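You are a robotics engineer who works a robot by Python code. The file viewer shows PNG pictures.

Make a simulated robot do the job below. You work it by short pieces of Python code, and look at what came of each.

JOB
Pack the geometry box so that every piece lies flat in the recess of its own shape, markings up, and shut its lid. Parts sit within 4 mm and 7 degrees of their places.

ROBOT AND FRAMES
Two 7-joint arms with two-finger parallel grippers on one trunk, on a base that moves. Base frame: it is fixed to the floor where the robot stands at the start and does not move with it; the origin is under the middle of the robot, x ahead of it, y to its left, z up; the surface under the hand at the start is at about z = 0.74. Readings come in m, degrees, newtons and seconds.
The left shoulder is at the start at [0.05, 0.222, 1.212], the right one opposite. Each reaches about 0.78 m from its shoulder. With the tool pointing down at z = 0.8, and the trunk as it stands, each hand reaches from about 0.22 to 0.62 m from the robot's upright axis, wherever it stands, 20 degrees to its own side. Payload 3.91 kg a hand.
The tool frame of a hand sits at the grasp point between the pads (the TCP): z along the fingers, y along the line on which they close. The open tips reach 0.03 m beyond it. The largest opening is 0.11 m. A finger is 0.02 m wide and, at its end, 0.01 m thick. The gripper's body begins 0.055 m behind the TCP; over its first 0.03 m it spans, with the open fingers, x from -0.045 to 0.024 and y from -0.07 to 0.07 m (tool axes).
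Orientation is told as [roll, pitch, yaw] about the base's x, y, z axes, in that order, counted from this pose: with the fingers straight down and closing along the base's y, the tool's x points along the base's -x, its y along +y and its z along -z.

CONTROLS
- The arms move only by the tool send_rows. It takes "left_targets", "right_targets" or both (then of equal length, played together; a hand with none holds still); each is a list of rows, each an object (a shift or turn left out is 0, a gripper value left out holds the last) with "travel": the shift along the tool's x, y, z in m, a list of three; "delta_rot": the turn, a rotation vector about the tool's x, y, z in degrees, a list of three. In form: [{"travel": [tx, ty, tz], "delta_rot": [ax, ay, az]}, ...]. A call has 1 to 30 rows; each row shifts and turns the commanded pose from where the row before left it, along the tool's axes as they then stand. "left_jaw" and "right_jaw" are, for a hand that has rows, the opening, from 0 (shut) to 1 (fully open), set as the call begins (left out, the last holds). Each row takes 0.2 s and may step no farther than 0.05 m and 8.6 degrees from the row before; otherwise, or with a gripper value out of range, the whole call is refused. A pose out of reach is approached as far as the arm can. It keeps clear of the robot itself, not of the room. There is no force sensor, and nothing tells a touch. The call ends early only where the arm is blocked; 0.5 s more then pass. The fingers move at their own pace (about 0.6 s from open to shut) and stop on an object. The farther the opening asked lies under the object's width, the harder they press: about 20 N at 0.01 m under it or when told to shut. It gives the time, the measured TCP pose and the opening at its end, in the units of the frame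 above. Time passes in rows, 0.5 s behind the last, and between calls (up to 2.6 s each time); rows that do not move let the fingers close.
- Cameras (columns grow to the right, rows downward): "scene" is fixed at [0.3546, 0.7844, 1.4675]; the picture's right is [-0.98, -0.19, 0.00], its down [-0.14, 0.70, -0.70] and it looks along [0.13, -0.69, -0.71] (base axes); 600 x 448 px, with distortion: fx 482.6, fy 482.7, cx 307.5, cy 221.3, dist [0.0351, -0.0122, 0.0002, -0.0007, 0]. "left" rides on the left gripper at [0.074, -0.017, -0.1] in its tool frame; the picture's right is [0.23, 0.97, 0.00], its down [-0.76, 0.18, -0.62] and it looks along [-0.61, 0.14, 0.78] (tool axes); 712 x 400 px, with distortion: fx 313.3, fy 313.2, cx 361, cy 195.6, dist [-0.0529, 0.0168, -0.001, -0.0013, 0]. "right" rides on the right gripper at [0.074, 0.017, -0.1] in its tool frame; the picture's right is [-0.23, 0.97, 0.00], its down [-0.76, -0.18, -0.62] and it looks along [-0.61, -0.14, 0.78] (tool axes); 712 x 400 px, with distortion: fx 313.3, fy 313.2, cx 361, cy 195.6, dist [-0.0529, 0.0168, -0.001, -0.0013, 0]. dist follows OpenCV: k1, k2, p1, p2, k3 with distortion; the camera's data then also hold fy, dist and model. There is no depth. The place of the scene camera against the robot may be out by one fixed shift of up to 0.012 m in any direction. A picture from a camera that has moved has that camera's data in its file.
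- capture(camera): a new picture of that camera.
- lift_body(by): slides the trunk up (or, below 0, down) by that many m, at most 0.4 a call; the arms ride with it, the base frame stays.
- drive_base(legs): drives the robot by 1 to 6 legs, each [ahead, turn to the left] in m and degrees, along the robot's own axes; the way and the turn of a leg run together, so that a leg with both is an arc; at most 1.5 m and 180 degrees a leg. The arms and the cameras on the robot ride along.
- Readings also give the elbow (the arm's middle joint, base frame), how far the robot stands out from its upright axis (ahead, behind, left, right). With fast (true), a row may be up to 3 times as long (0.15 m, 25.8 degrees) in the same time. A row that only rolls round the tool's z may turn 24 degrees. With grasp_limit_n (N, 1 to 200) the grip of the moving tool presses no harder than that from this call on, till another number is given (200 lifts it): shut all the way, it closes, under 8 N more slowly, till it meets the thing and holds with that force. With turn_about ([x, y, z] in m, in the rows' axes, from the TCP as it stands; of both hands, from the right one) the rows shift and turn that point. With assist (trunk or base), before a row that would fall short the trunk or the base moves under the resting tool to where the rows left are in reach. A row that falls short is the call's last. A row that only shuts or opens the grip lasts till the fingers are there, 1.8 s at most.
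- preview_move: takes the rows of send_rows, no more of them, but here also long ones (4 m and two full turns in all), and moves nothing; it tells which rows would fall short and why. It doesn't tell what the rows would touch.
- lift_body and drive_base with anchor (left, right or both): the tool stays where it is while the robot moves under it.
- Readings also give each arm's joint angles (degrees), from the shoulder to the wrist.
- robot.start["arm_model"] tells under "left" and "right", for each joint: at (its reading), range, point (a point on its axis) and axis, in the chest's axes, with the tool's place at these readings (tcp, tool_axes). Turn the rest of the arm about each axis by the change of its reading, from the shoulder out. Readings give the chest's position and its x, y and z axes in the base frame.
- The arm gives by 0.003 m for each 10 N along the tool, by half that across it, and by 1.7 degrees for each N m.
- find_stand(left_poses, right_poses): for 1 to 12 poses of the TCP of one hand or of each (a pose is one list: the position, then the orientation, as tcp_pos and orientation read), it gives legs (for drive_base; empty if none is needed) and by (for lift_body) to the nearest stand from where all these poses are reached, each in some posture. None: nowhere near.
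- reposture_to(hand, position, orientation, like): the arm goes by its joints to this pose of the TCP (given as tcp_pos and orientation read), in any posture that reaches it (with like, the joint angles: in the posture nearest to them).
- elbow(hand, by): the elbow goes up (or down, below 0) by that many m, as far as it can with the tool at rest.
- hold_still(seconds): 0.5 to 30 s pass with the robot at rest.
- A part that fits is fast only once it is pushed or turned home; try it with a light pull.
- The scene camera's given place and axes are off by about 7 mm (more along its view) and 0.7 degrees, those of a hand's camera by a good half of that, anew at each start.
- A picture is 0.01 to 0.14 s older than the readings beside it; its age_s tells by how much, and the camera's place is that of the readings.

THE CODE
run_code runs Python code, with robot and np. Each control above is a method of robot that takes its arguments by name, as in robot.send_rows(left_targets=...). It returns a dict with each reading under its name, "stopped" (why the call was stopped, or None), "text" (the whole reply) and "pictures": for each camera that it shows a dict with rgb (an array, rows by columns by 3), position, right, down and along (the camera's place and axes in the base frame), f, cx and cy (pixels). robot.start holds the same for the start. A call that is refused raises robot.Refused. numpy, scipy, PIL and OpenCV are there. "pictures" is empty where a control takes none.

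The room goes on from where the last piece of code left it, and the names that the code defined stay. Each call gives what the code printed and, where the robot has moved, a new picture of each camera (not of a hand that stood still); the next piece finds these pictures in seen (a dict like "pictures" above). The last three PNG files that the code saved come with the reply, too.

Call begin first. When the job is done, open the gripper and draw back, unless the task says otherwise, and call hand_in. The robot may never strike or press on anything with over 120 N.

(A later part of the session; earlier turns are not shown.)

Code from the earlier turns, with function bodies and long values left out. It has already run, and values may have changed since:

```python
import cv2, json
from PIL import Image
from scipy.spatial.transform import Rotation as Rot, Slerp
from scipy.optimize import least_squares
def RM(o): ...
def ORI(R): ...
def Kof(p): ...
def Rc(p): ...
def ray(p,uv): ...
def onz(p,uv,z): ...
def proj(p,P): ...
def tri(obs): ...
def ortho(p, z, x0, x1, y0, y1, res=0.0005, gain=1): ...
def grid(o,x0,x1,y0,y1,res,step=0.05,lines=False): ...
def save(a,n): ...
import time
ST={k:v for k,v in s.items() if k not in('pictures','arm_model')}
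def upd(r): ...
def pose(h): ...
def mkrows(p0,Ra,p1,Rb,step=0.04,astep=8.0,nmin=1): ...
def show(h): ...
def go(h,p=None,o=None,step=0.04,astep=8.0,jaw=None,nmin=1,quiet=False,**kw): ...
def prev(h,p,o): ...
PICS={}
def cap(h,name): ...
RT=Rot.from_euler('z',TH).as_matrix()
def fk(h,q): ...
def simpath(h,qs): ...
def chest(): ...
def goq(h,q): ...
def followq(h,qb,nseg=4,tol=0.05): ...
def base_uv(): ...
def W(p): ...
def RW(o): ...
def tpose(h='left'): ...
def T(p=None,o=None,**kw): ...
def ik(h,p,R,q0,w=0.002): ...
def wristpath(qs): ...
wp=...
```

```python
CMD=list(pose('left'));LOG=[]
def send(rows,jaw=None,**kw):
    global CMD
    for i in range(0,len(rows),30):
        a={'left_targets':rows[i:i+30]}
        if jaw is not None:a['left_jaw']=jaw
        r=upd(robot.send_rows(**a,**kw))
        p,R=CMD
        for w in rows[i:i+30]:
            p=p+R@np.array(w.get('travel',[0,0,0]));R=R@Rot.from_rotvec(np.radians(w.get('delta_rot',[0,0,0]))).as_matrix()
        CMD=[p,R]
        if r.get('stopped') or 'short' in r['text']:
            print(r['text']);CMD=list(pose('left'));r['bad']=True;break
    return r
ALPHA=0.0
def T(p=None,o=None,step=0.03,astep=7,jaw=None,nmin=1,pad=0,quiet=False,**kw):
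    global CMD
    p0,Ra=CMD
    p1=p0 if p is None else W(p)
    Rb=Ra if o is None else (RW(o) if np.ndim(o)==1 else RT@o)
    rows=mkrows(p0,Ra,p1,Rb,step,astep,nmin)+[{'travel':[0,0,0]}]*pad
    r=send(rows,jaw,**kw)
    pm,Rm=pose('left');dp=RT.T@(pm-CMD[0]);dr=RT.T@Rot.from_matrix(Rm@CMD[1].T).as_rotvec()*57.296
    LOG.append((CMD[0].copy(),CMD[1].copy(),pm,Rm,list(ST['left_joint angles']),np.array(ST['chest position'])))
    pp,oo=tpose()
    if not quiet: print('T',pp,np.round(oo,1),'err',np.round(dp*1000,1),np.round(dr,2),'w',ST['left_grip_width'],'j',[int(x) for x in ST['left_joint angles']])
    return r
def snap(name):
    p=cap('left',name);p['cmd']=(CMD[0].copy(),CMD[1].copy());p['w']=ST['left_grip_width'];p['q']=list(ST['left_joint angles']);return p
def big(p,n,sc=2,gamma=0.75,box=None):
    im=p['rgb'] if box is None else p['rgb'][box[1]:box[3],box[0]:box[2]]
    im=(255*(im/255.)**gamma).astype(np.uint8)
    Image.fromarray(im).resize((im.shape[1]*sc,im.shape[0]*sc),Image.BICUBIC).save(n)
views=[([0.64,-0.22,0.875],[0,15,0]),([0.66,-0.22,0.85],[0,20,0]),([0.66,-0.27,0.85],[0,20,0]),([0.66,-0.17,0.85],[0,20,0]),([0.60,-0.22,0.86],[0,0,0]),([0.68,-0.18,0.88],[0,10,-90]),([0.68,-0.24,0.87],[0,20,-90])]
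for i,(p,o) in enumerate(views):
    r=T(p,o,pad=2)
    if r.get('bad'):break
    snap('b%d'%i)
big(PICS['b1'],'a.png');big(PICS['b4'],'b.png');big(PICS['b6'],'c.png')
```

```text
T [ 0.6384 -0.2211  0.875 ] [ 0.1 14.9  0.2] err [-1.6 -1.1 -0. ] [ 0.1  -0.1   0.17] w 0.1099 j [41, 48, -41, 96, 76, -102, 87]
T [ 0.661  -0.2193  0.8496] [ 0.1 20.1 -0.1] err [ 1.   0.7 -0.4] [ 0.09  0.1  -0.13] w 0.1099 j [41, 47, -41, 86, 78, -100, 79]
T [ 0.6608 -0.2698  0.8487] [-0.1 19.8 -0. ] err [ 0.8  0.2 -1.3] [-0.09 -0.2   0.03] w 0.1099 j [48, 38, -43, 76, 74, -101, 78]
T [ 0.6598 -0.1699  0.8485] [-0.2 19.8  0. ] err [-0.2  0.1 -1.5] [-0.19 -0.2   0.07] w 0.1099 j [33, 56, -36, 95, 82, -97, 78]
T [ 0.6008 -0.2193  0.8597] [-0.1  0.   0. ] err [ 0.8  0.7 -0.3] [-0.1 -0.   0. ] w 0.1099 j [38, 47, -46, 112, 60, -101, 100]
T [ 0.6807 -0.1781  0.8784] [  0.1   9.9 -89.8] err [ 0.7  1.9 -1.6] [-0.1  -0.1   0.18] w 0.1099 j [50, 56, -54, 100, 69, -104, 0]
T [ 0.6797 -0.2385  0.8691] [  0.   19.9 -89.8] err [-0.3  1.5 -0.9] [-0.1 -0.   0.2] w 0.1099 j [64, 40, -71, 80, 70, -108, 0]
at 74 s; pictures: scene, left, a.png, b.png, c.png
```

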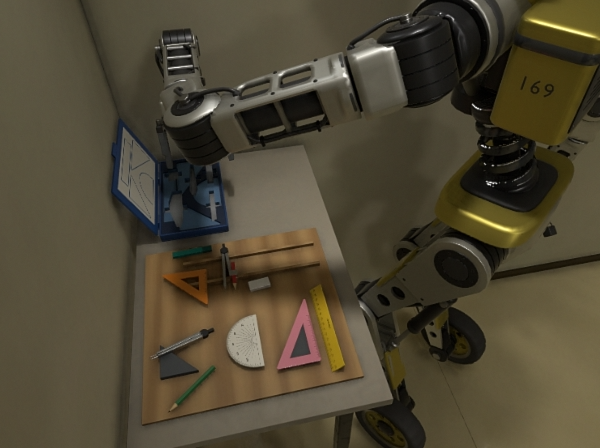

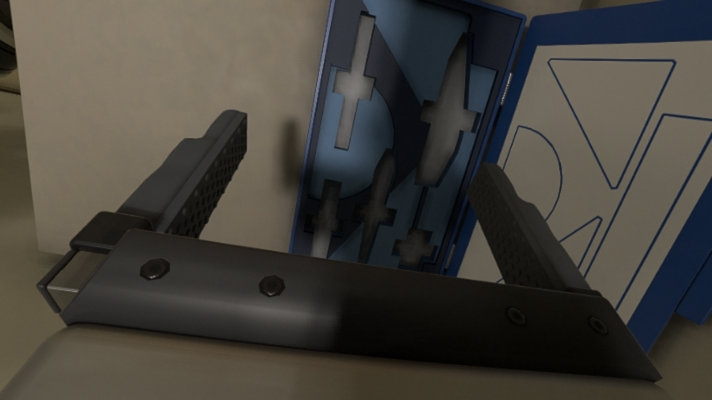

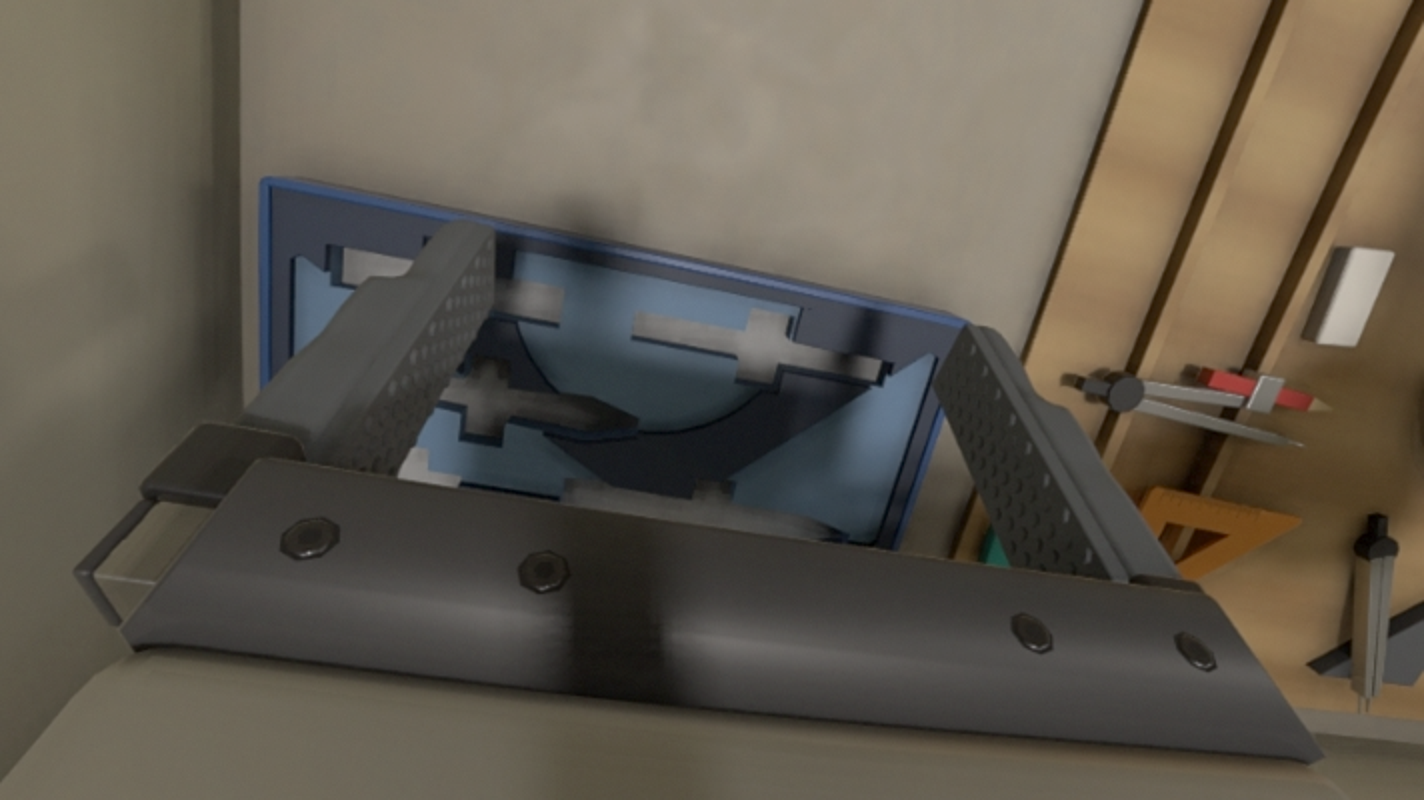

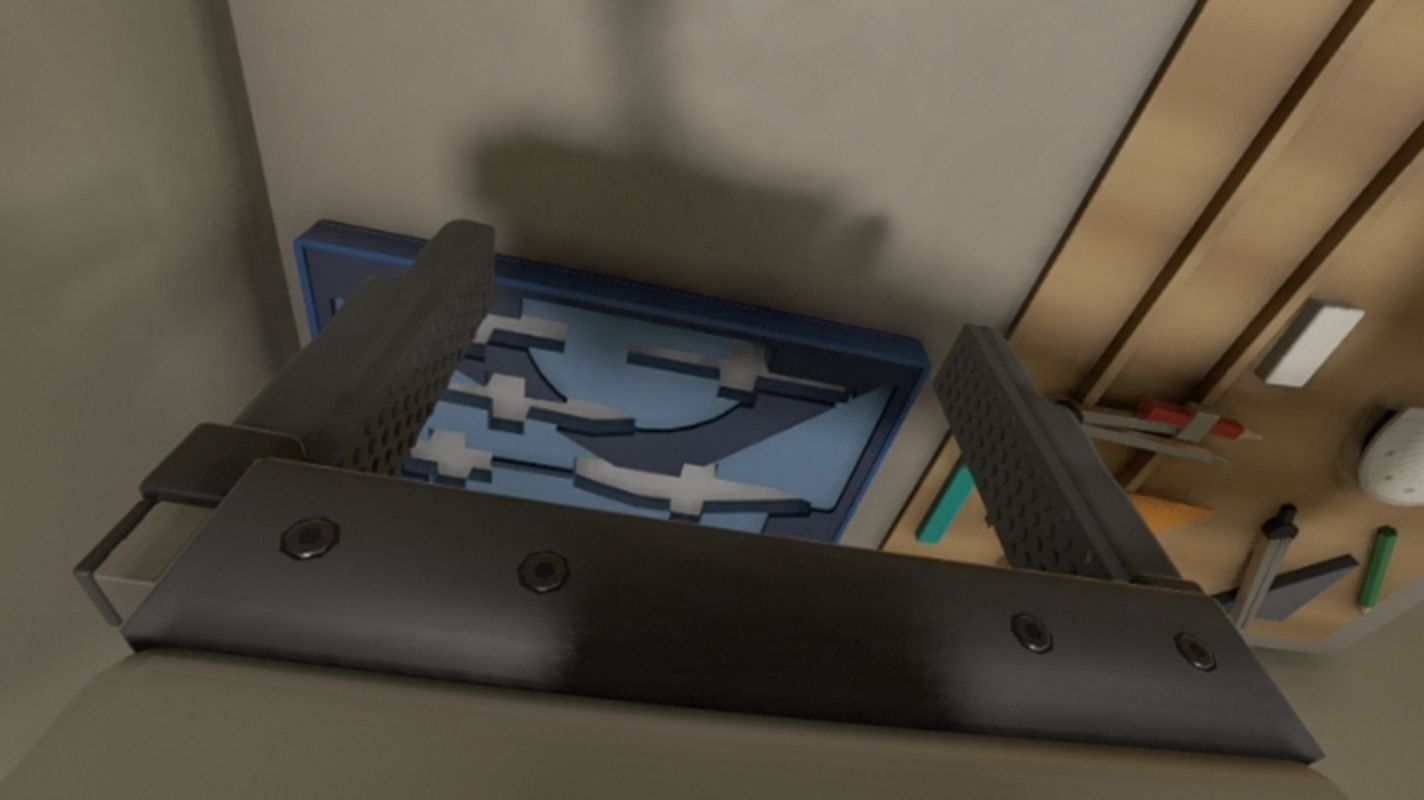

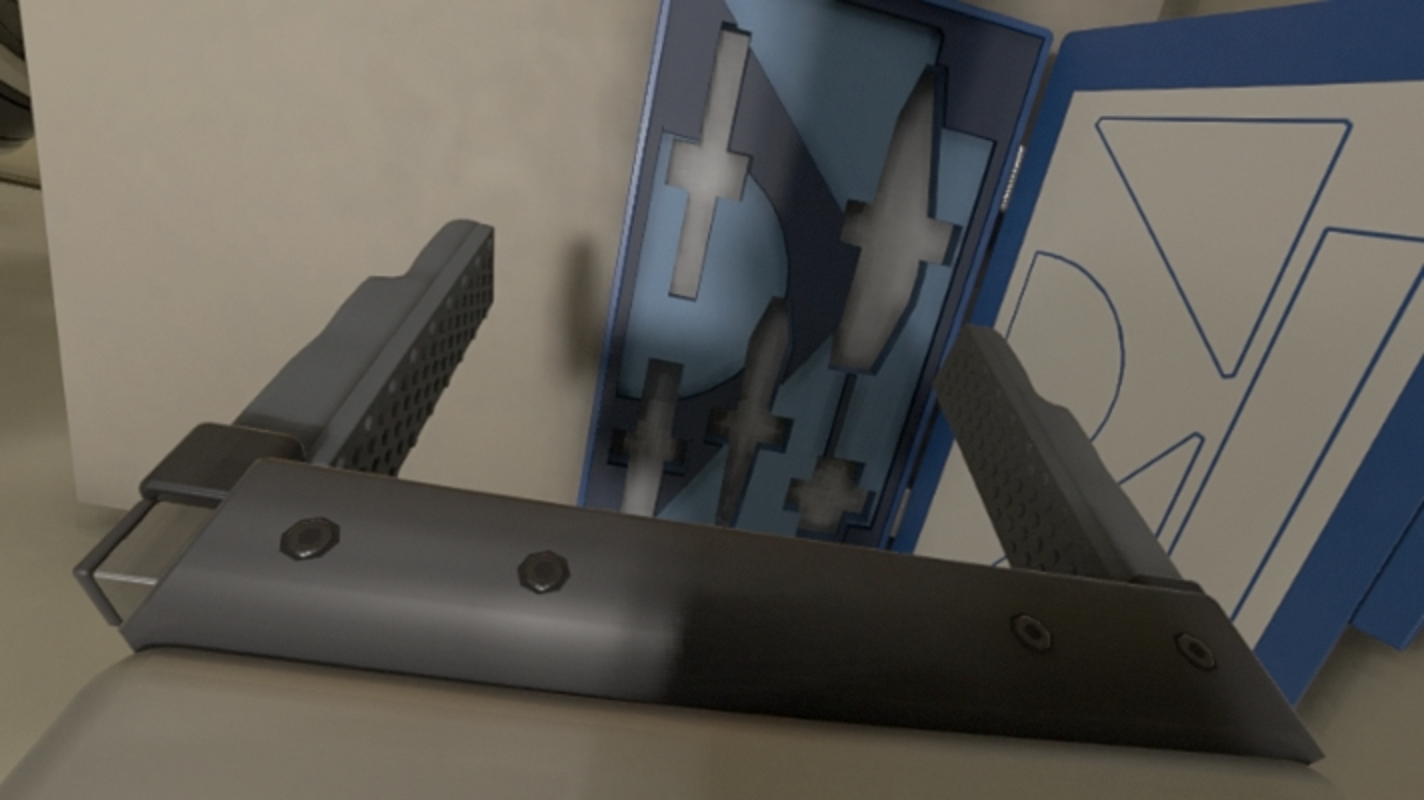

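```python
views=[([0.70,-0.28,0.85],[0,0,-90]),([0.70,-0.21,0.835],[0,0,-90]),([0.70,-0.14,0.835],[0,0,-90]),([0.69,-0.15,0.85],[0,5,-45]),([0.72,-0.17,0.845],[0,5,0]),([0.72,-0.22,0.845],[0,5,0]),([0.72,-0.27,0.845],[0,5,0]),([0.68,-0.275,0.825],[0,5,0]),([0.68,-0.19,0.825],[0,5,0]),([0.68,-0.24,0.91],[0,5,0])]
for i,(p,o) in enumerate(views):
    r=T(p,o,pad=2)
    if r.get('bad'):break
    snap('b%d'%(i+7))
big(PICS['b7'],'a.png');big(PICS['b13'],'b.png');big(PICS['b16'],'c.png')
```

```text
T [ 0.7015 -0.282   0.849 ] [  0.1   0.  -89.9] err [ 1.5 -2.  -1. ] [ 0.  -0.1  0.1] w 0.1099 j [60, 43, -65, 80, 68, -89, -5]
T [ 0.7022 -0.2116  0.8353] [  0.1   0.  -89.9] err [ 2.2 -1.6  0.3] [ 0.  -0.1  0.1] w 0.1099 j [52, 56, -64, 93, 70, -85, -4]
T [ 0.701  -0.1413  0.8336] [  0.    0.  -89.9] err [ 1.  -1.3 -1.4] [-0.   0.   0.1] w 0.1099 j [46, 69, -62, 103, 72, -79, -5]
T [ 0.6911 -0.1499  0.8515] [  0.1   5.1 -45.1] err [1.1 0.1 1.5] [ 0.14  0.   -0.11] w 0.1099 j [50, 66, -62, 102, 76, -87, 39]
T [ 0.7195 -0.1696  0.8445] [-0.3  5.  -0.1] err [-0.5  0.4 -0.5] [-0.3   0.   -0.07] w 0.1099 j [49, 62, -58, 92, 77, -86, 77]
T [ 0.721  -0.2202  0.8473] [-0.3  5.  -0.2] err [ 1.  -0.2  2.3] [-0.3   0.   -0.17] w 0.1099 j [53, 53, -58, 84, 74, -89, 77]
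T [ 0.7236 -0.2708  0.8447] [-0.2  5.  -0.2] err [ 3.6 -0.8 -0.3] [-0.2   0.   -0.18] w 0.1099 j [58, 43, -61, 73, 72, -90, 76]
T [ 0.68   -0.2754  0.8226] [-0.3  4.9 -0.2] err [ 0.  -0.4 -2.4] [-0.3  -0.1  -0.17] w 0.1099 j [54, 43, -62, 80, 70, -88, 83]
T [ 0.6814 -0.1884  0.8254] [-0.3  5.  -0.2] err [1.4 1.6 0.4] [-0.3   0.   -0.17] w 0.1099 j [46, 59, -59, 97, 73, -84, 84]
T [ 0.6797 -0.2401  0.9087] [-0.3  5.  -0.2] err [-0.3 -0.1 -1.3] [-0.3   0.   -0.17] w 0.1099 j [59, 52, -57, 94, 77, -97, 88]
at 86 s; pictures: scene, left, a.png, b.png, c.png
```

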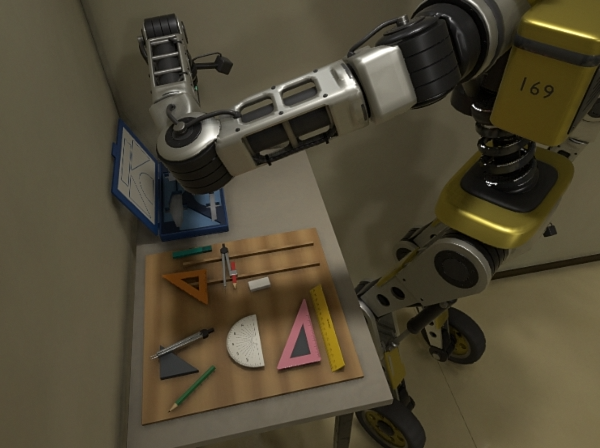

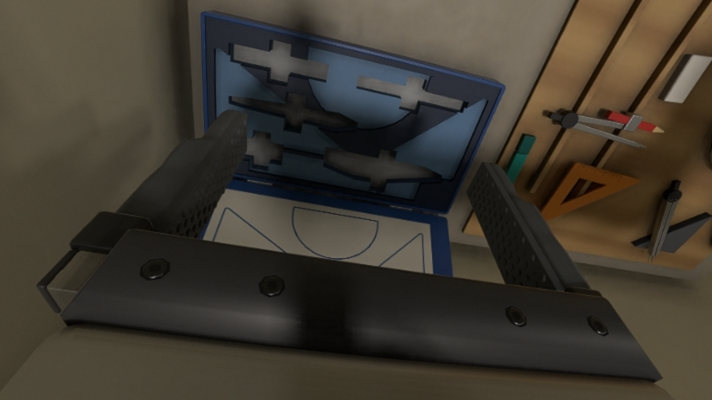

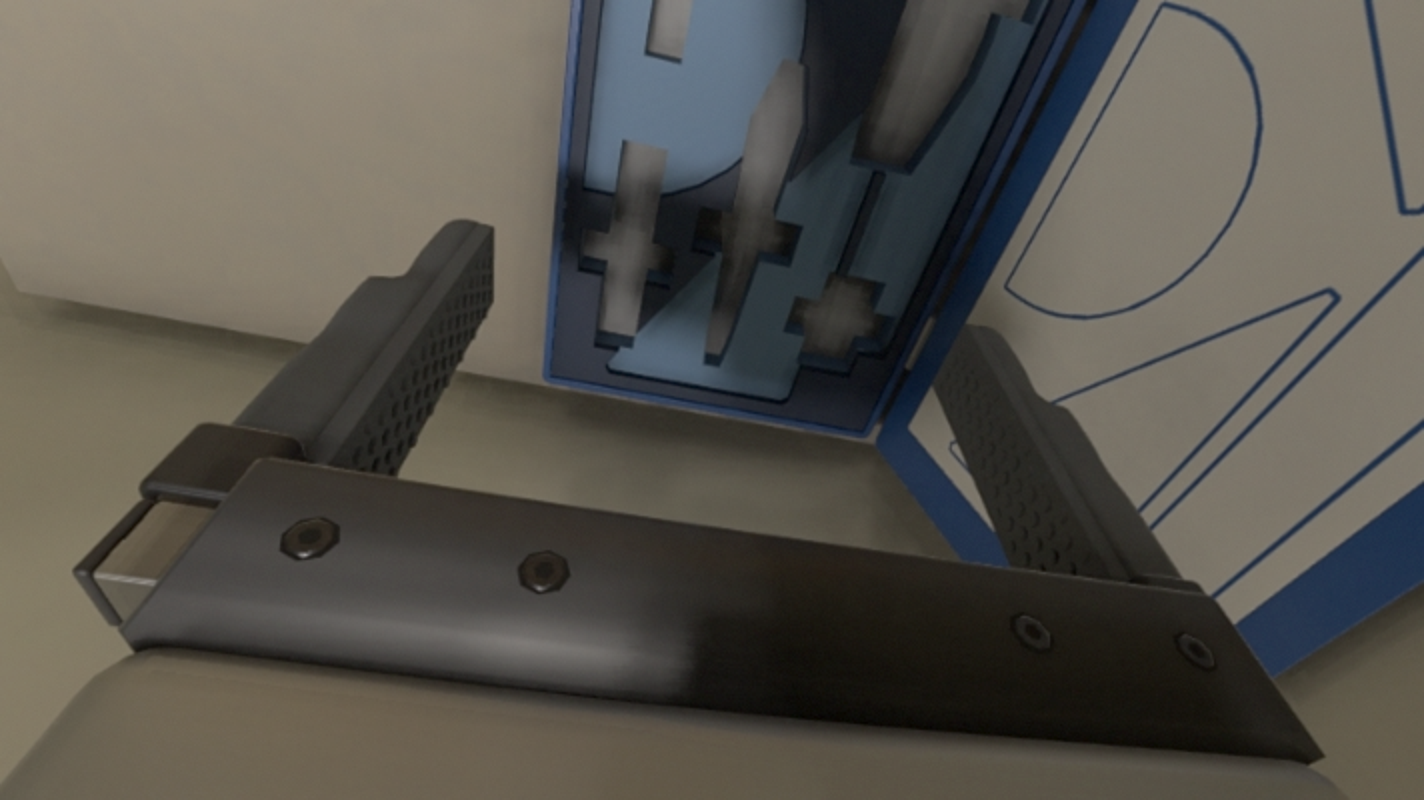

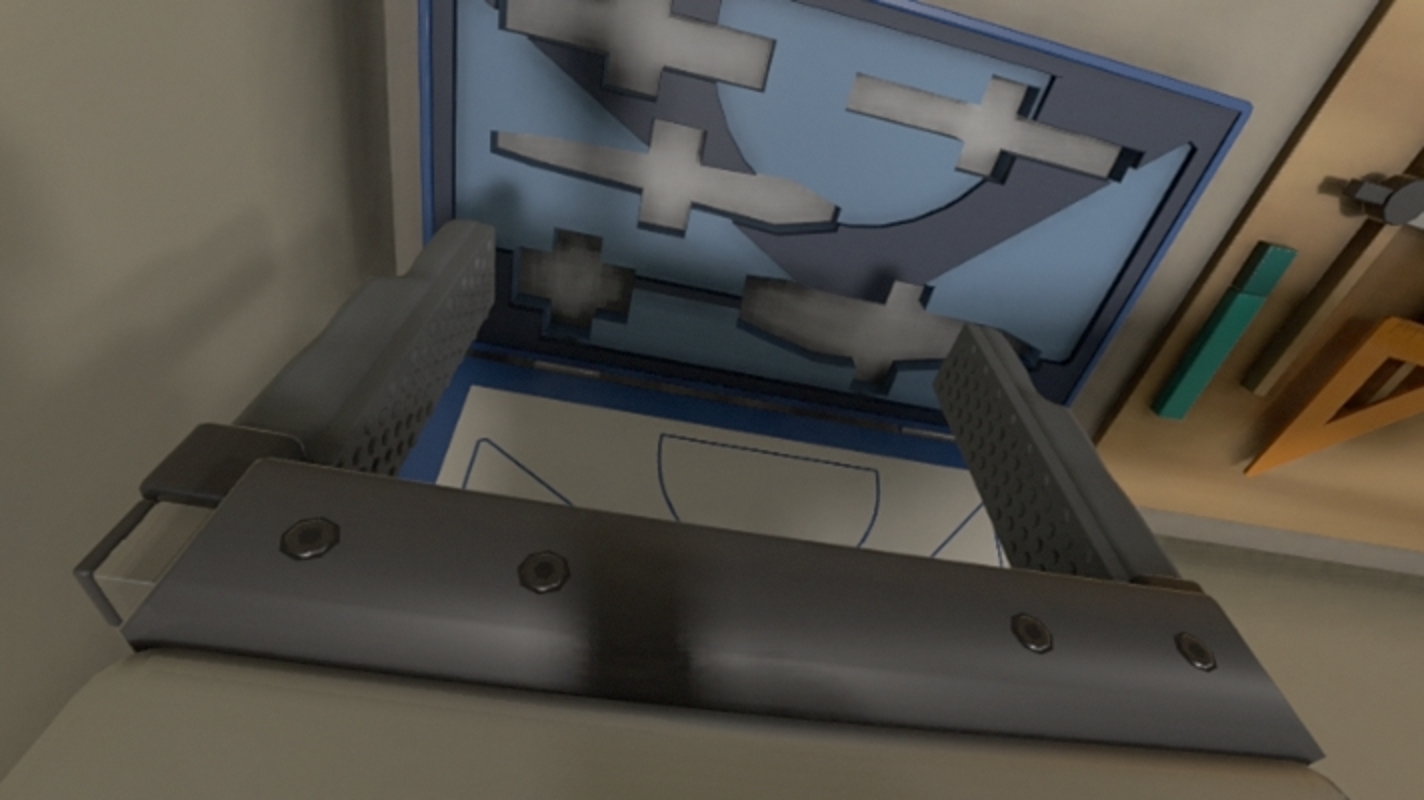

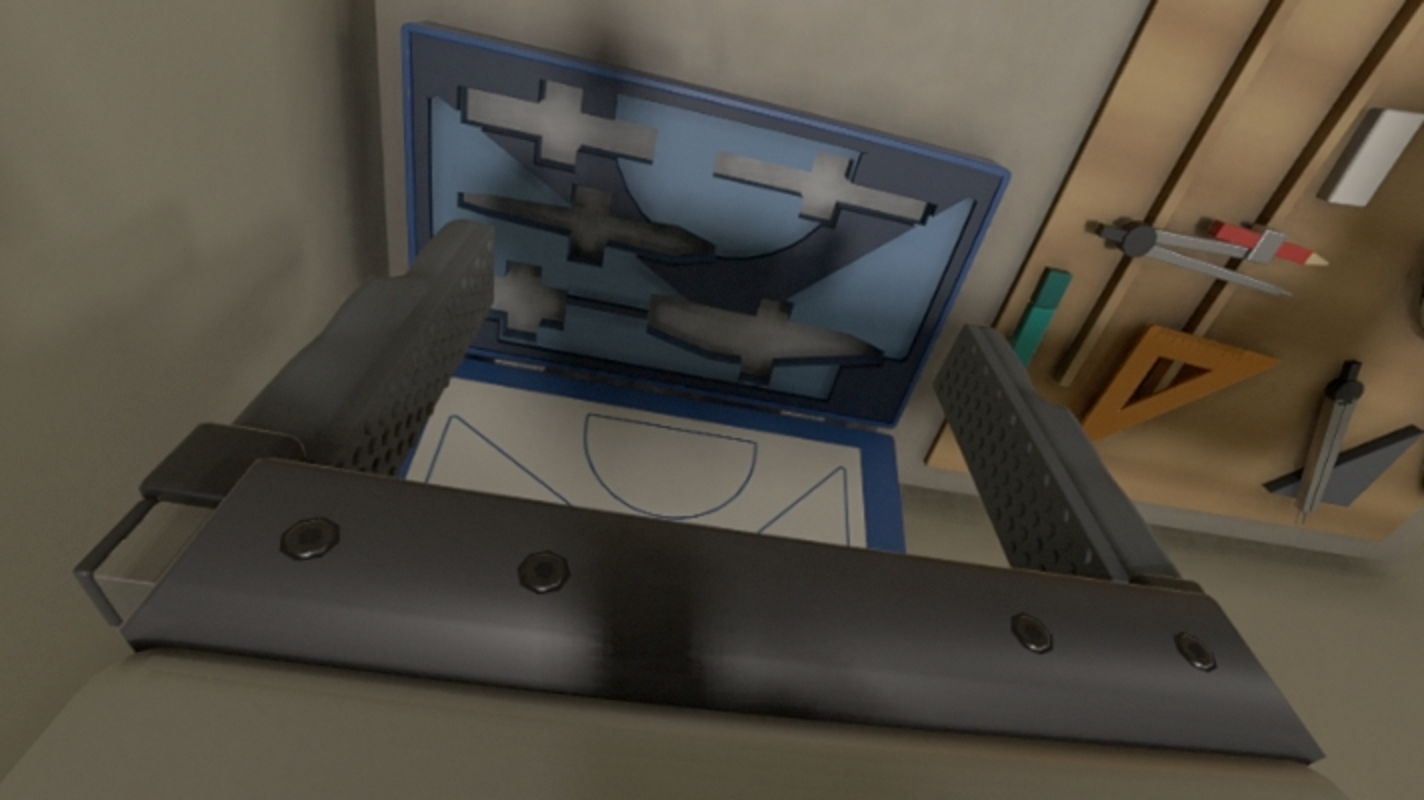

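```python
views=[([0.68,-0.03,0.87],[0,5,0]),([0.72,-0.03,0.835],[0,5,0]),([0.64,-0.02,0.835],[0,5,0]),([0.73,0.15,0.835],[0,5,0]),([0.62,0.14,0.835],[0,5,0]),([0.535,0.14,0.835],[0,5,0]),([0.56,0.15,0.85],[0,0,80]),([0.70,0.15,0.85],[0,0,90]),([0.68,-0.02,0.85],[0,0,90])]
for i,(p,o) in enumerate(views):
    t=prev('left',W(p),RW(o))
    if 'every row' not in t: print(p,t);continue
    r=T(p,o,pad=2)
    if r.get('bad'):break
    snap('p%d'%i)
big(PICS['p1'],'a.png');big(PICS['p3'],'b.png');big(PICS['p5'],'c.png')
```

```text
T [ 0.6802 -0.0307  0.8681] [-0.4  5.  -0.3] err [ 0.2 -0.7 -1.9] [-0.4   0.   -0.27] w 0.1099 j [36, 94, -59, 117, 87, -68, 75]
T [ 0.721  -0.0296  0.8321] [-0.4  5.  -0.2] err [ 1.   0.4 -2.9] [-0.4   0.   -0.17] w 0.1099 j [34, 88, -60, 104, 87, -67, 67]
T [ 0.6409 -0.0201  0.8349] [-0.3  5.  -0.2] err [ 0.9 -0.1 -0.1] [-0.3   0.   -0.17] w 0.1099 j [30, 95, -63, 123, 80, -60, 82]
T [0.7308 0.1506 0.8323] [-0.4  5.1 -0.1] err [ 0.8  0.6 -2.7] [-0.4   0.1  -0.06] w 0.1099 j [33, 110, -82, 100, 108, -46, 34]
T [0.6196 0.1384 0.8347] [-0.3  4.9 -0.2] err [-0.4 -1.6 -0.3] [-0.3  -0.1  -0.17] w 0.1099 j [26, 120, -87, 125, 90, -31, 55]
T [0.5361 0.1393 0.8333] [-0.3  4.9 -0.2] err [ 1.1 -0.7 -1.7] [-0.3  -0.1  -0.17] w 0.1099 j [28, 123, -100, 140, 58, -27, 82]
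T [0.5598 0.1503 0.8491] [-0.2  0.  80.2] err [-0.2  0.3 -0.9] [-0.03 -0.2   0.2 ] w 0.1099 j [51, 131, -109, 140, 64, -39, 148]
T [0.6993 0.1505 0.8475] [-0.1  0.1 90. ] err [-0.7  0.5 -2.5] [-0.1 -0.1  0. ] w 0.1099 j [53, 118, -95, 113, 91, -48, 135]
T [ 0.6801 -0.0203  0.8474] [-0.2  0.  90.1] err [ 0.1 -0.3 -2.6] [ 0.  -0.2  0.1] w 0.1099 j [53, 95, -80, 119, 78, -65, 169]
at 101 s; pictures: scene, left, a.png, b.png, c.png
```

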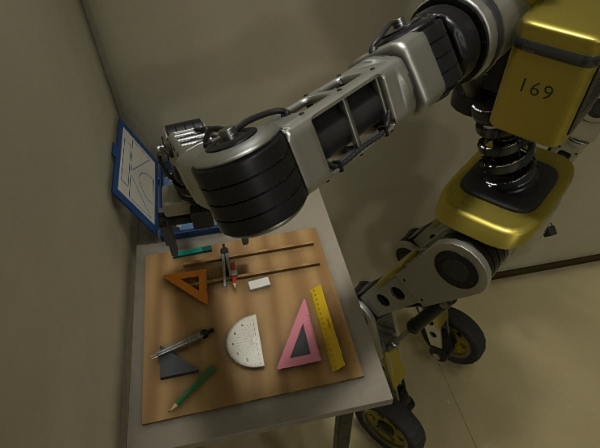

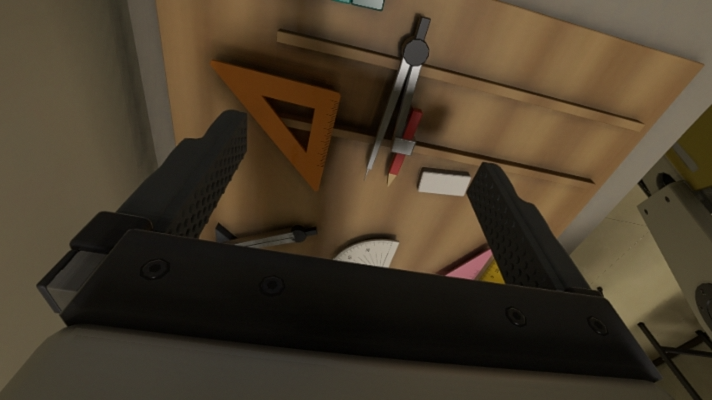

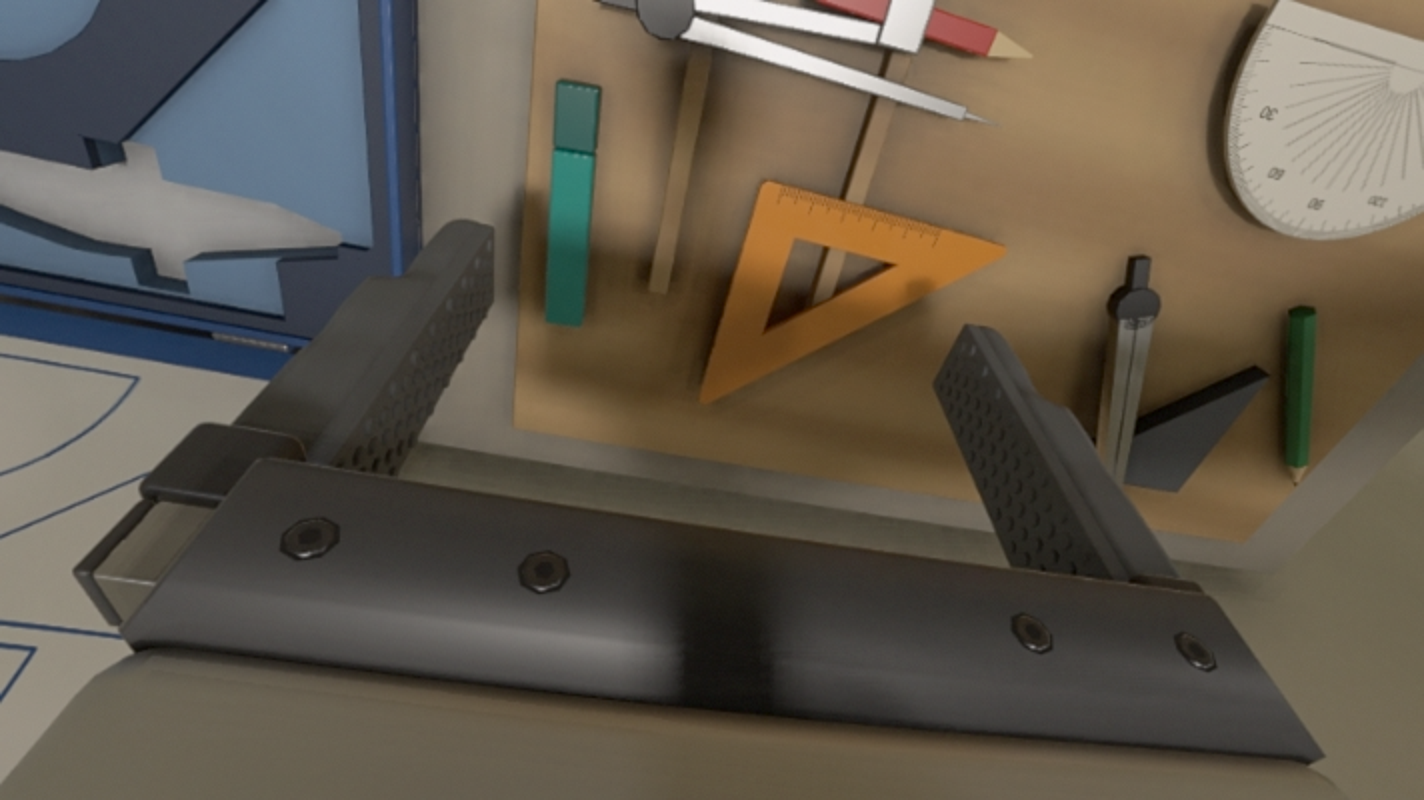

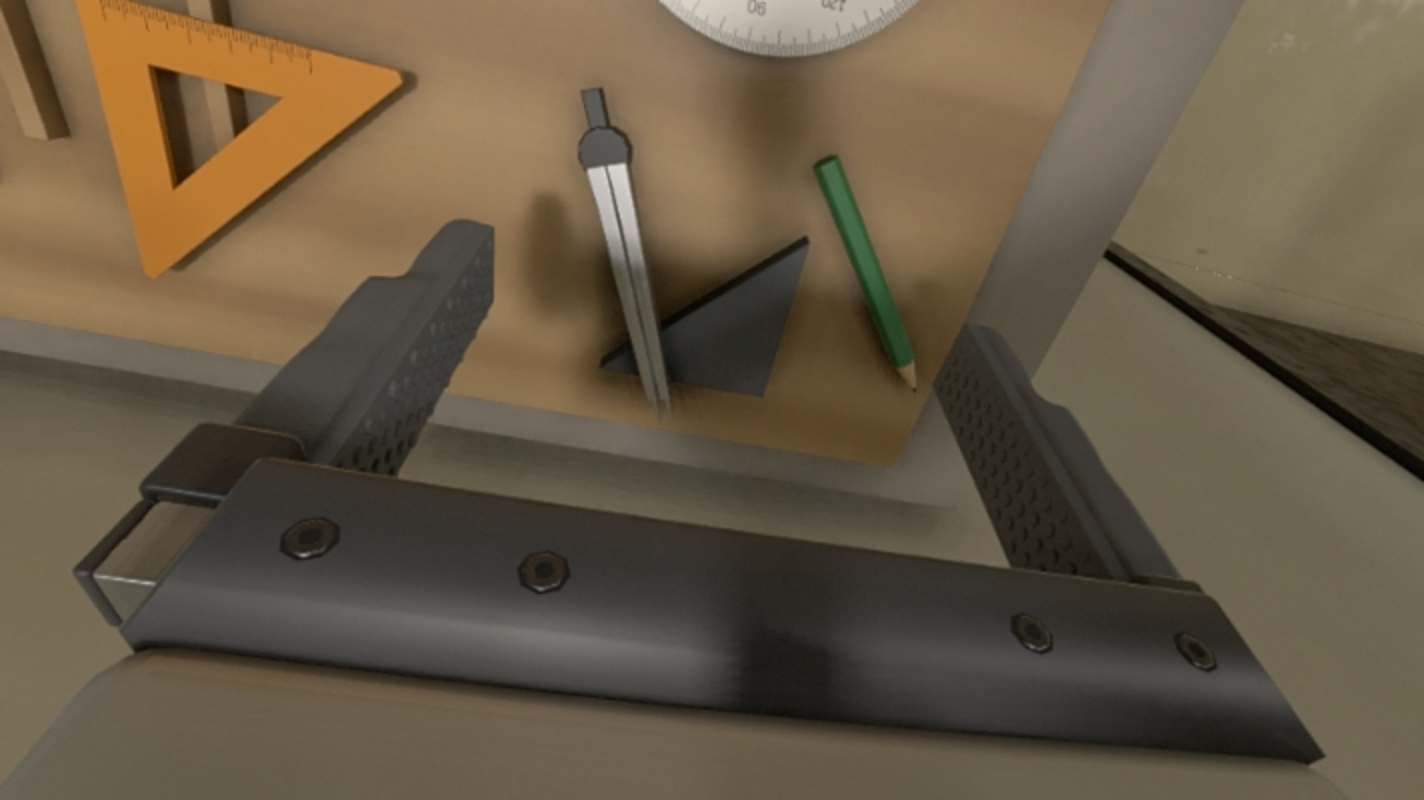

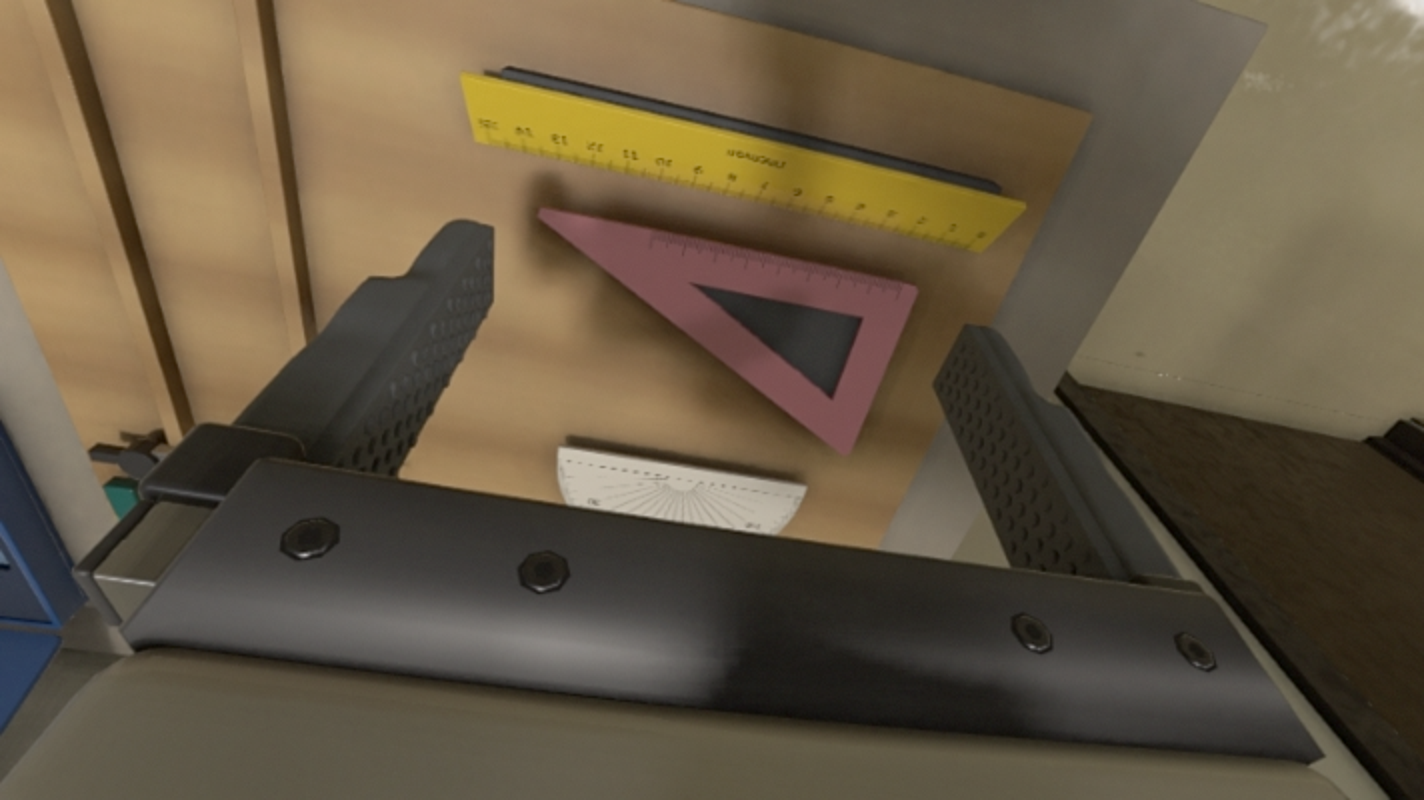

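```python
p=PICS['b1'];Pt,Rt_=p['tcp']
HE_t0=Rt_.T@(p['position']-Pt);HE_R0=Rt_.T@Rc(p)
ts=[];Rs=[]
for k,p in PICS.items():
    if 'cmd' in p:
        Pt,Rt_=p['tcp'];ts.append(Rt_.T@(p['position']-Pt));Rs.append(Rt_.T@Rc(p))
HE_t0=np.mean(ts,0);HE_R0=Rot.from_matrix(Rs).mean().as_matrix();print(HE_t0,np.std(ts,0));print(HE_R0)
HE=np.zeros(6)
def camof(P,R,he=None,base=None):
    he=HE if he is None else he
    base=PICS['b1'] if base is None else base
    M=R@Rot.from_rotvec(he[3:]).as_matrix()@HE_R0
    return dict(rgb=base['rgb'],f=base['f'],fy=base['fy'],cx=base['cx'],cy=base['cy'],dist=base['dist'],position=P+R@(HE_t0+he[:3]),right=M[:,0],down=M[:,1],along=M[:,2])
def toolT(p):
    # tool pose in the table frame, from the commanded position and the read orientation
    return RT.T@p['cmd'][0],RT.T@p['tcp'][1]
def CAM(n):
    p=PICS[n];P,R=p['ref'] if 'ref' in p else toolT(p);return camof(P,R,base=p)
# gripper mask for open fingers
MASK=np.full((400,712),255,np.uint8)
cv2.fillPoly(MASK,[np.array([(0,400),(0,360),(32,285),(66,240),(98,206),(120,200),(180,132),(200,130),(225,104),(252,108),(252,155),(206,235),(500,280),(462,192),(480,156),(502,158),(540,200),(606,288),(668,380),(712,400)],np.int32)],0)
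def gray(p): return cv2.cvtColor(p['rgb'],cv2.COLOR_RGB2GRAY).astype(np.float32)
def patch(cam,G,X,n=12,res=0.0005):
    a=np.arange(-n,n+1)*res;A,B=np.meshgrid(a,a,indexing='ij')
    uv=proj(cam,np.c_[X[0]+A.ravel(),X[1]+B.ravel(),np.full(A.size,X[2])]).reshape(2*n+1,2*n+1,2).astype(np.float32)
    return cv2.remap(G,uv[...,0],uv[...,1],cv2.INTER_CUBIC)
def vis(uv,mask=MASK,m=8):
    x,y=uv
    return m<x<712-m and m<y<400-m and mask[int(y)-m+1:int(y)+m,int(x)-m+1:int(x)+m].min()>0
names=[k for k in PICS if 'cmd' in PICS[k]]
def tracks(names,search=12,thr=0.88):
    cams={n:CAM(n) for n in names};Gs={n:np.log(gray(PICS[n])+10) for n in names};out=[]
    for n in names:
        cs=cv2.goodFeaturesToTrack(cv2.GaussianBlur(Gs[n],(0,0),0.8),45,0.01,9,mask=cv2.erode(MASK,np.ones((21,21))),blockSize=5)
        for uv in cs.reshape(-1,2):
            if not vis(uv):continue
            d=ray(cams[n],uv)[0]
            if d[2]>-0.6:continue
            X=onz(cams[n],uv,0.755)[0]
            if not(0.44<X[0]<0.80 and -0.37<X[1]<0.26):continue
            if X[1]<-0.11 and X[0]>0.775:continue
            Tm=patch(cams[n],Gs[n],X,9);tr=[(n,uv.astype(float))]
            for m in names:
                if m==n:continue
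                u2=proj(cams[m],X)[0];d2=X-cams[m]['position'];d2/=np.linalg.norm(d2)
                if d2[2]>-0.6 or not vis(u2,m=12) or d2@cams[m]['along']<0.5:continue
                I=patch(cams[m],Gs[m],X,9+search);Rm=cv2.matchTemplate(I,Tm,cv2.TM_CCOEFF_NORMED)
                i,j=np.unravel_index(Rm.argmax(),Rm.shape)
                if Rm[i,j]<thr or min(i,j)==0 or max(i,j)==2*search:continue
                di=0.5*(Rm[i-1,j]-Rm[i+1,j])/(Rm[i-1,j]-2*Rm[i,j]+Rm[i+1,j]);dj=0.5*(Rm[i,j-1]-Rm[i,j+1])/(Rm[i,j-1]-2*Rm[i,j]+Rm[i,j+1])
                R2=Rm.copy();R2[max(0,i-3):i+4,max(0,j-3):j+4]=-1
                if R2.max()>Rm[i,j]-0.03:continue
                tr.append((m,proj(cams[m],X+np.array([i+di-search,j+dj-search,0])*0.0005)[0]))
            if len(tr)>=3:out.append((X,tr))
    return out
t0=time.time();TR=tracks(names,search=18);print(len(TR),sum(len(t[1]) for t in TR),time.time()-t0)
from collections import Counter
print(Counter(n for t in TR for n,_ in t[1]))
```

```text
[ 0.0733 -0.0168 -0.1   ] [0.001  0.0009 0.001 ]
[[ 0.2271 -0.7617 -0.6068]
 [ 0.9739  0.1774  0.1418]
 [-0.0003 -0.6231  0.7821]]
586 3365 17.802160263061523
Counter({'b16': 330, 'b11': 234, 'b15': 223, 'b12': 211, 'b8': 176, 'p0': 176, 'b1': 169, 'b0': 156, 'b6': 154, 'b14': 148, 'b3': 147, 'b13': 145, 'b5': 133, 'p2': 131, 'b7': 115, 'b10': 108, 'b2': 105, 'b4': 103, 'p1': 103, 'b9': 98, 'p8': 63, 'p4': 43, 'p3': 40, 'p6': 24, 'p7': 19, 'p5': 11})
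at 101 s; pictures: none, as the robot has not moved
```

```python
def bundle(TR,names,he0,sp=0.0007,sr=0.12,iters=4,fixhe=False):
    idx={n:i for i,n in enumerate(names)}
    ti=np.array([k for k,t in enumerate(TR) for _ in t[1]]);ci=np.array([idx[n] for t in TR for n,_ in t[1]]);uv=np.array([u for t in TR for _,u in t[1]])
    b=PICS['b1'];nn=cv2.undistortPointsIter(uv.reshape(-1,1,2),Kof(b),np.array(b['dist']),None,None,(3,50,1e-9)).reshape(-1,2)
    dc=np.c_[nn,np.ones(len(nn))];dc/=np.linalg.norm(dc,axis=1,keepdims=True)
    P0=np.array([toolT(PICS[n])[0] for n in names]);Rr=np.array([toolT(PICS[n])[1] for n in names])
    w=np.ones(len(uv));NT=len(TR)
    def geo(x):
        he=x[:6]*1e-3;d=x[6:].reshape(-1,6)*1e-3
        P=P0+d[:,:3];R=Rot.from_rotvec(d[:,3:]).as_matrix()@Rr
        M=R@(Rot.from_rotvec(he[3:]).as_matrix()@HE_R0);C=P+R@(HE_t0+he[:3])
        D=np.einsum('nij,nj->ni',M[ci],dc);A=(np.eye(3)-D[:,:,None]*D[:,None,:])*(w**2)[:,None,None]
        SA=np.zeros((NT,3,3));Sb=np.zeros((NT,3));np.add.at(SA,ti,A);np.add.at(Sb,ti,np.einsum('nij,nj->ni',A,C[ci]))
        X=np.linalg.solve(SA+1e-7*np.eye(3),(Sb+1e-7*np.array([t[0] for t in TR]))[...,None])[...,0]
        Q=np.einsum('nji,nj->ni',M[ci],X[ti]-C[ci]);e=(Q[:,:2]/Q[:,2:]-nn)*313.3
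        return e,X,P,R
    def f(x):
        e=geo(x)[0];d=x[6:].reshape(-1,6)*1e-3
        pri=np.r_[x[:3]/4,x[3:6]/7] if not fixhe else (x[:6]-he0*1e3)*100
        return np.r_[(e*w[:,None]).ravel()/1.0,(d[:,:3]/sp).ravel(),(d[:,3:]/np.radians(sr)).ravel(),pri]
    x=np.r_[he0*1e3,np.zeros(6*len(names))]
    for it in range(iters):
        for _ in range(3):
            e=np.linalg.norm(geo(x)[0],axis=1);sc_=max(0.5,1.5*np.median(e));w=1/(1+(e/sc_)**2)**0.75
        r=least_squares(f,x,max_nfev=3,x_scale=1);x=r.x
        e=np.linalg.norm(geo(x)[0],axis=1);print(it,'med',np.median(e),'he mm',x[:3],'deg',np.degrees(x[3:6]*1e-3))
    cov=np.linalg.inv(r.jac.T@r.jac);print('sd',np.sqrt(np.diag(cov))[:6])
    e,X,P,R=geo(x)
    return x,X,P,R,np.linalg.norm(e,axis=1),ti
t0=time.time()
x,X,P,R,e,ti=bundle(TR,names,HE);print(time.time()-t0)
d=x[6:].reshape(-1,6)
for n,a in zip(names,d):print(n,np.round(a[:3],1),np.round(np.degrees(a[3:]*1e-3),2))
```

```text
0 med 1.1238442085602942 he mm [ 1.0685 -1.2419  0.3734] deg [0.0085 0.0265 0.0245]
1 med 0.43914827449756183 he mm [ 1.2921 -2.4613  2.1558] deg [-0.0731  0.259   0.1462]
2 med 0.29370015072307093 he mm [ 0.3037 -2.9005  3.5179] deg [-0.1496  0.5785  0.2254]
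3 med 0.25359210815015915 he mm [ 0.2642 -3.0071  3.6158] deg [-0.1656  0.6266  0.236 ]
sd [0.4211 0.3431 1.3052 1.231  1.7577 1.2007]
11.070755958557129
b0 [-0.8 -0.7  0.1] [-0.01  0.06 -0.07]
b1 [-0.3 -0.2 -0.5] [-0.11 -0.02  0.12]
b2 [ 1.   0.6 -0. ] [ 0.05 -0.03  0.01]
b3 [-0.2  0.4 -0.7] [ 0.12  0.03 -0.02]
b4 [ 0.   0.5 -0.2] [-0.01  0.    0.06]
b5 [ 0.2  1.1 -0.6] [ 0.1  -0.01 -0.03]
b6 [-0.7 -0.2 -0.5] [-0.    0.06 -0.03]
b7 [-0.3 -0.9  0.6] [-0.06  0.04  0.05]
b8 [ 0.6 -0.   0.7] [-0.01 -0.03  0.02]
b9 [ 0.  -0.6 -0.1] [-0.02  0.03  0.01]
b10 [ 0.1 -0.2  0.6] [-0.   -0.02  0.07]
b11 [-0.2  0.5 -0. ] [ 0.03 -0.03  0.03]
b12 [1.  0.4 0.7] [ 0.05 -0.05 -0.03]
b13 [ 1.3 -0.4  1.1] [-0.01 -0.07 -0.04]
b14 [-0.3 -0.6 -0.5] [-0.06  0.03  0.  ]
b15 [-0.2  0.6  1.2] [ 0.03 -0.    0.01]
b16 [-1.1  0.2 -0.4] [0.03 0.06 0.03]
p0 [-1.  -0.  -1.1] [ 0.01  0.06 -0.01]
p1 [ 0.2  0.4 -1.6] [ 0.07  0.01 -0.09]
p2 [-0.3 -0.3  0.8] [-0.04  0.02 -0.05]
p3 [-0.   0.3 -0.1] [ 0.01 -0.    0.  ]
p4 [-0.2  0.1  0.6] [ 0.   -0.01 -0.03]
p5 [-0.  -0.5 -0.1] [-0.02  0.   -0.01]
p6 [0.2 0.2 0.3] [ 0.01 -0.02 -0.02]
p7 [ 0.4 -0.4 -0.2] [-0.02 -0.03  0.  ]
p8 [ 0.6 -0.2 -0.1] [-0.01 -0.03 -0.02]
at 101 s; pictures: none, as the robot has not moved
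```

```python
HE=x[:6]*1e-3
for i,n in enumerate(names):PICS[n]['ref']=(P[i],R[i])
TR=tracks(names,search=12,thr=0.9);print(len(TR))
x,X,P,R,e,ti=bundle(TR,names,HE,iters=3)
HE=x[:6]*1e-3
for i,n in enumerate(names):PICS[n]['ref']=(P[i],R[i])
TX=X.copy();TE=np.array([np.median(e[ti==k]) for k in range(len(TR))]);TN=np.array([len(t[1]) for t in TR])
ct=camof(np.zeros(3),np.eye(3))
im=np.mean([PICS[n]['rgb'] for n in ['b6','b7','p3','p5','b4']],0).astype(np.uint8)
def overlay(im,cam,polys,box,sc=8,gamma=0.7,n='a.png',pts=()):
    a=(255*(im[box[1]:box[3],box[0]:box[2]]/255.)**gamma).astype(np.uint8)
    a=cv2.resize(a,None,fx=sc,fy=sc,interpolation=cv2.INTER_CUBIC)
    cols=[(255,0,0),(0,255,0),(0,255,255),(255,255,0),(255,0,255)]
    for k,Pp in enumerate(polys):
        Pp=np.array(Pp,float);Q=np.concatenate([np.linspace(Pp[i],Pp[i+1],6) for i in range(len(Pp)-1)])
        uv=(proj(cam,Q)-box[:2]+0.5)*sc-0.5
        cv2.polylines(a,[np.round(uv*16).astype(np.int32)],False,cols[k%5],1,cv2.LINE_AA,4)
    for q in pts:
        u=(proj(cam,q)[0]-box[:2]+0.5)*sc-0.5;cv2.circle(a,(int(u[0]),int(u[1])),3,(255,0,0),1)
    if n:save(a,n)
    return a
def fing(w):
    o=[]
    for sg in(-1,1):
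        y=sg*w/2
        o.append([[0.01,y,-0.03],[0.01,y,0.03],[-0.01,y,0.03],[-0.01,y,-0.03]])
        o.append([[0.01,y,0.03],[0.01,y+sg*0.01,0.03],[0.01,y+sg*0.01,0.0],[0.01,y,0]])
    return o
a=overlay(PICS['p3']['rgb'],ct,fing(0.11),(170,95,270,215),n=None);b=overlay(PICS['b4']['rgb'],ct,fing(0.11),(450,145,550,265),n=None)
save(np.hstack([a,b]),'a.png')
```

```text
509
0 med 0.34431431906414167 he mm [ 0.0601 -3.5169  3.1853] deg [-0.2343  0.7136  0.2159]
1 med 0.24116297291799044 he mm [ 0.1971 -3.4078  3.4721] deg [-0.2268  0.6706  0.2221]
2 med 0.22003360182297688 he mm [ 0.2881 -3.3488  3.6935] deg [-0.2237  0.6435  0.2262]
sd [0.425  0.345  1.3064 1.2447 1.7628 1.2084]
at 101 s; pictures: a.png
```

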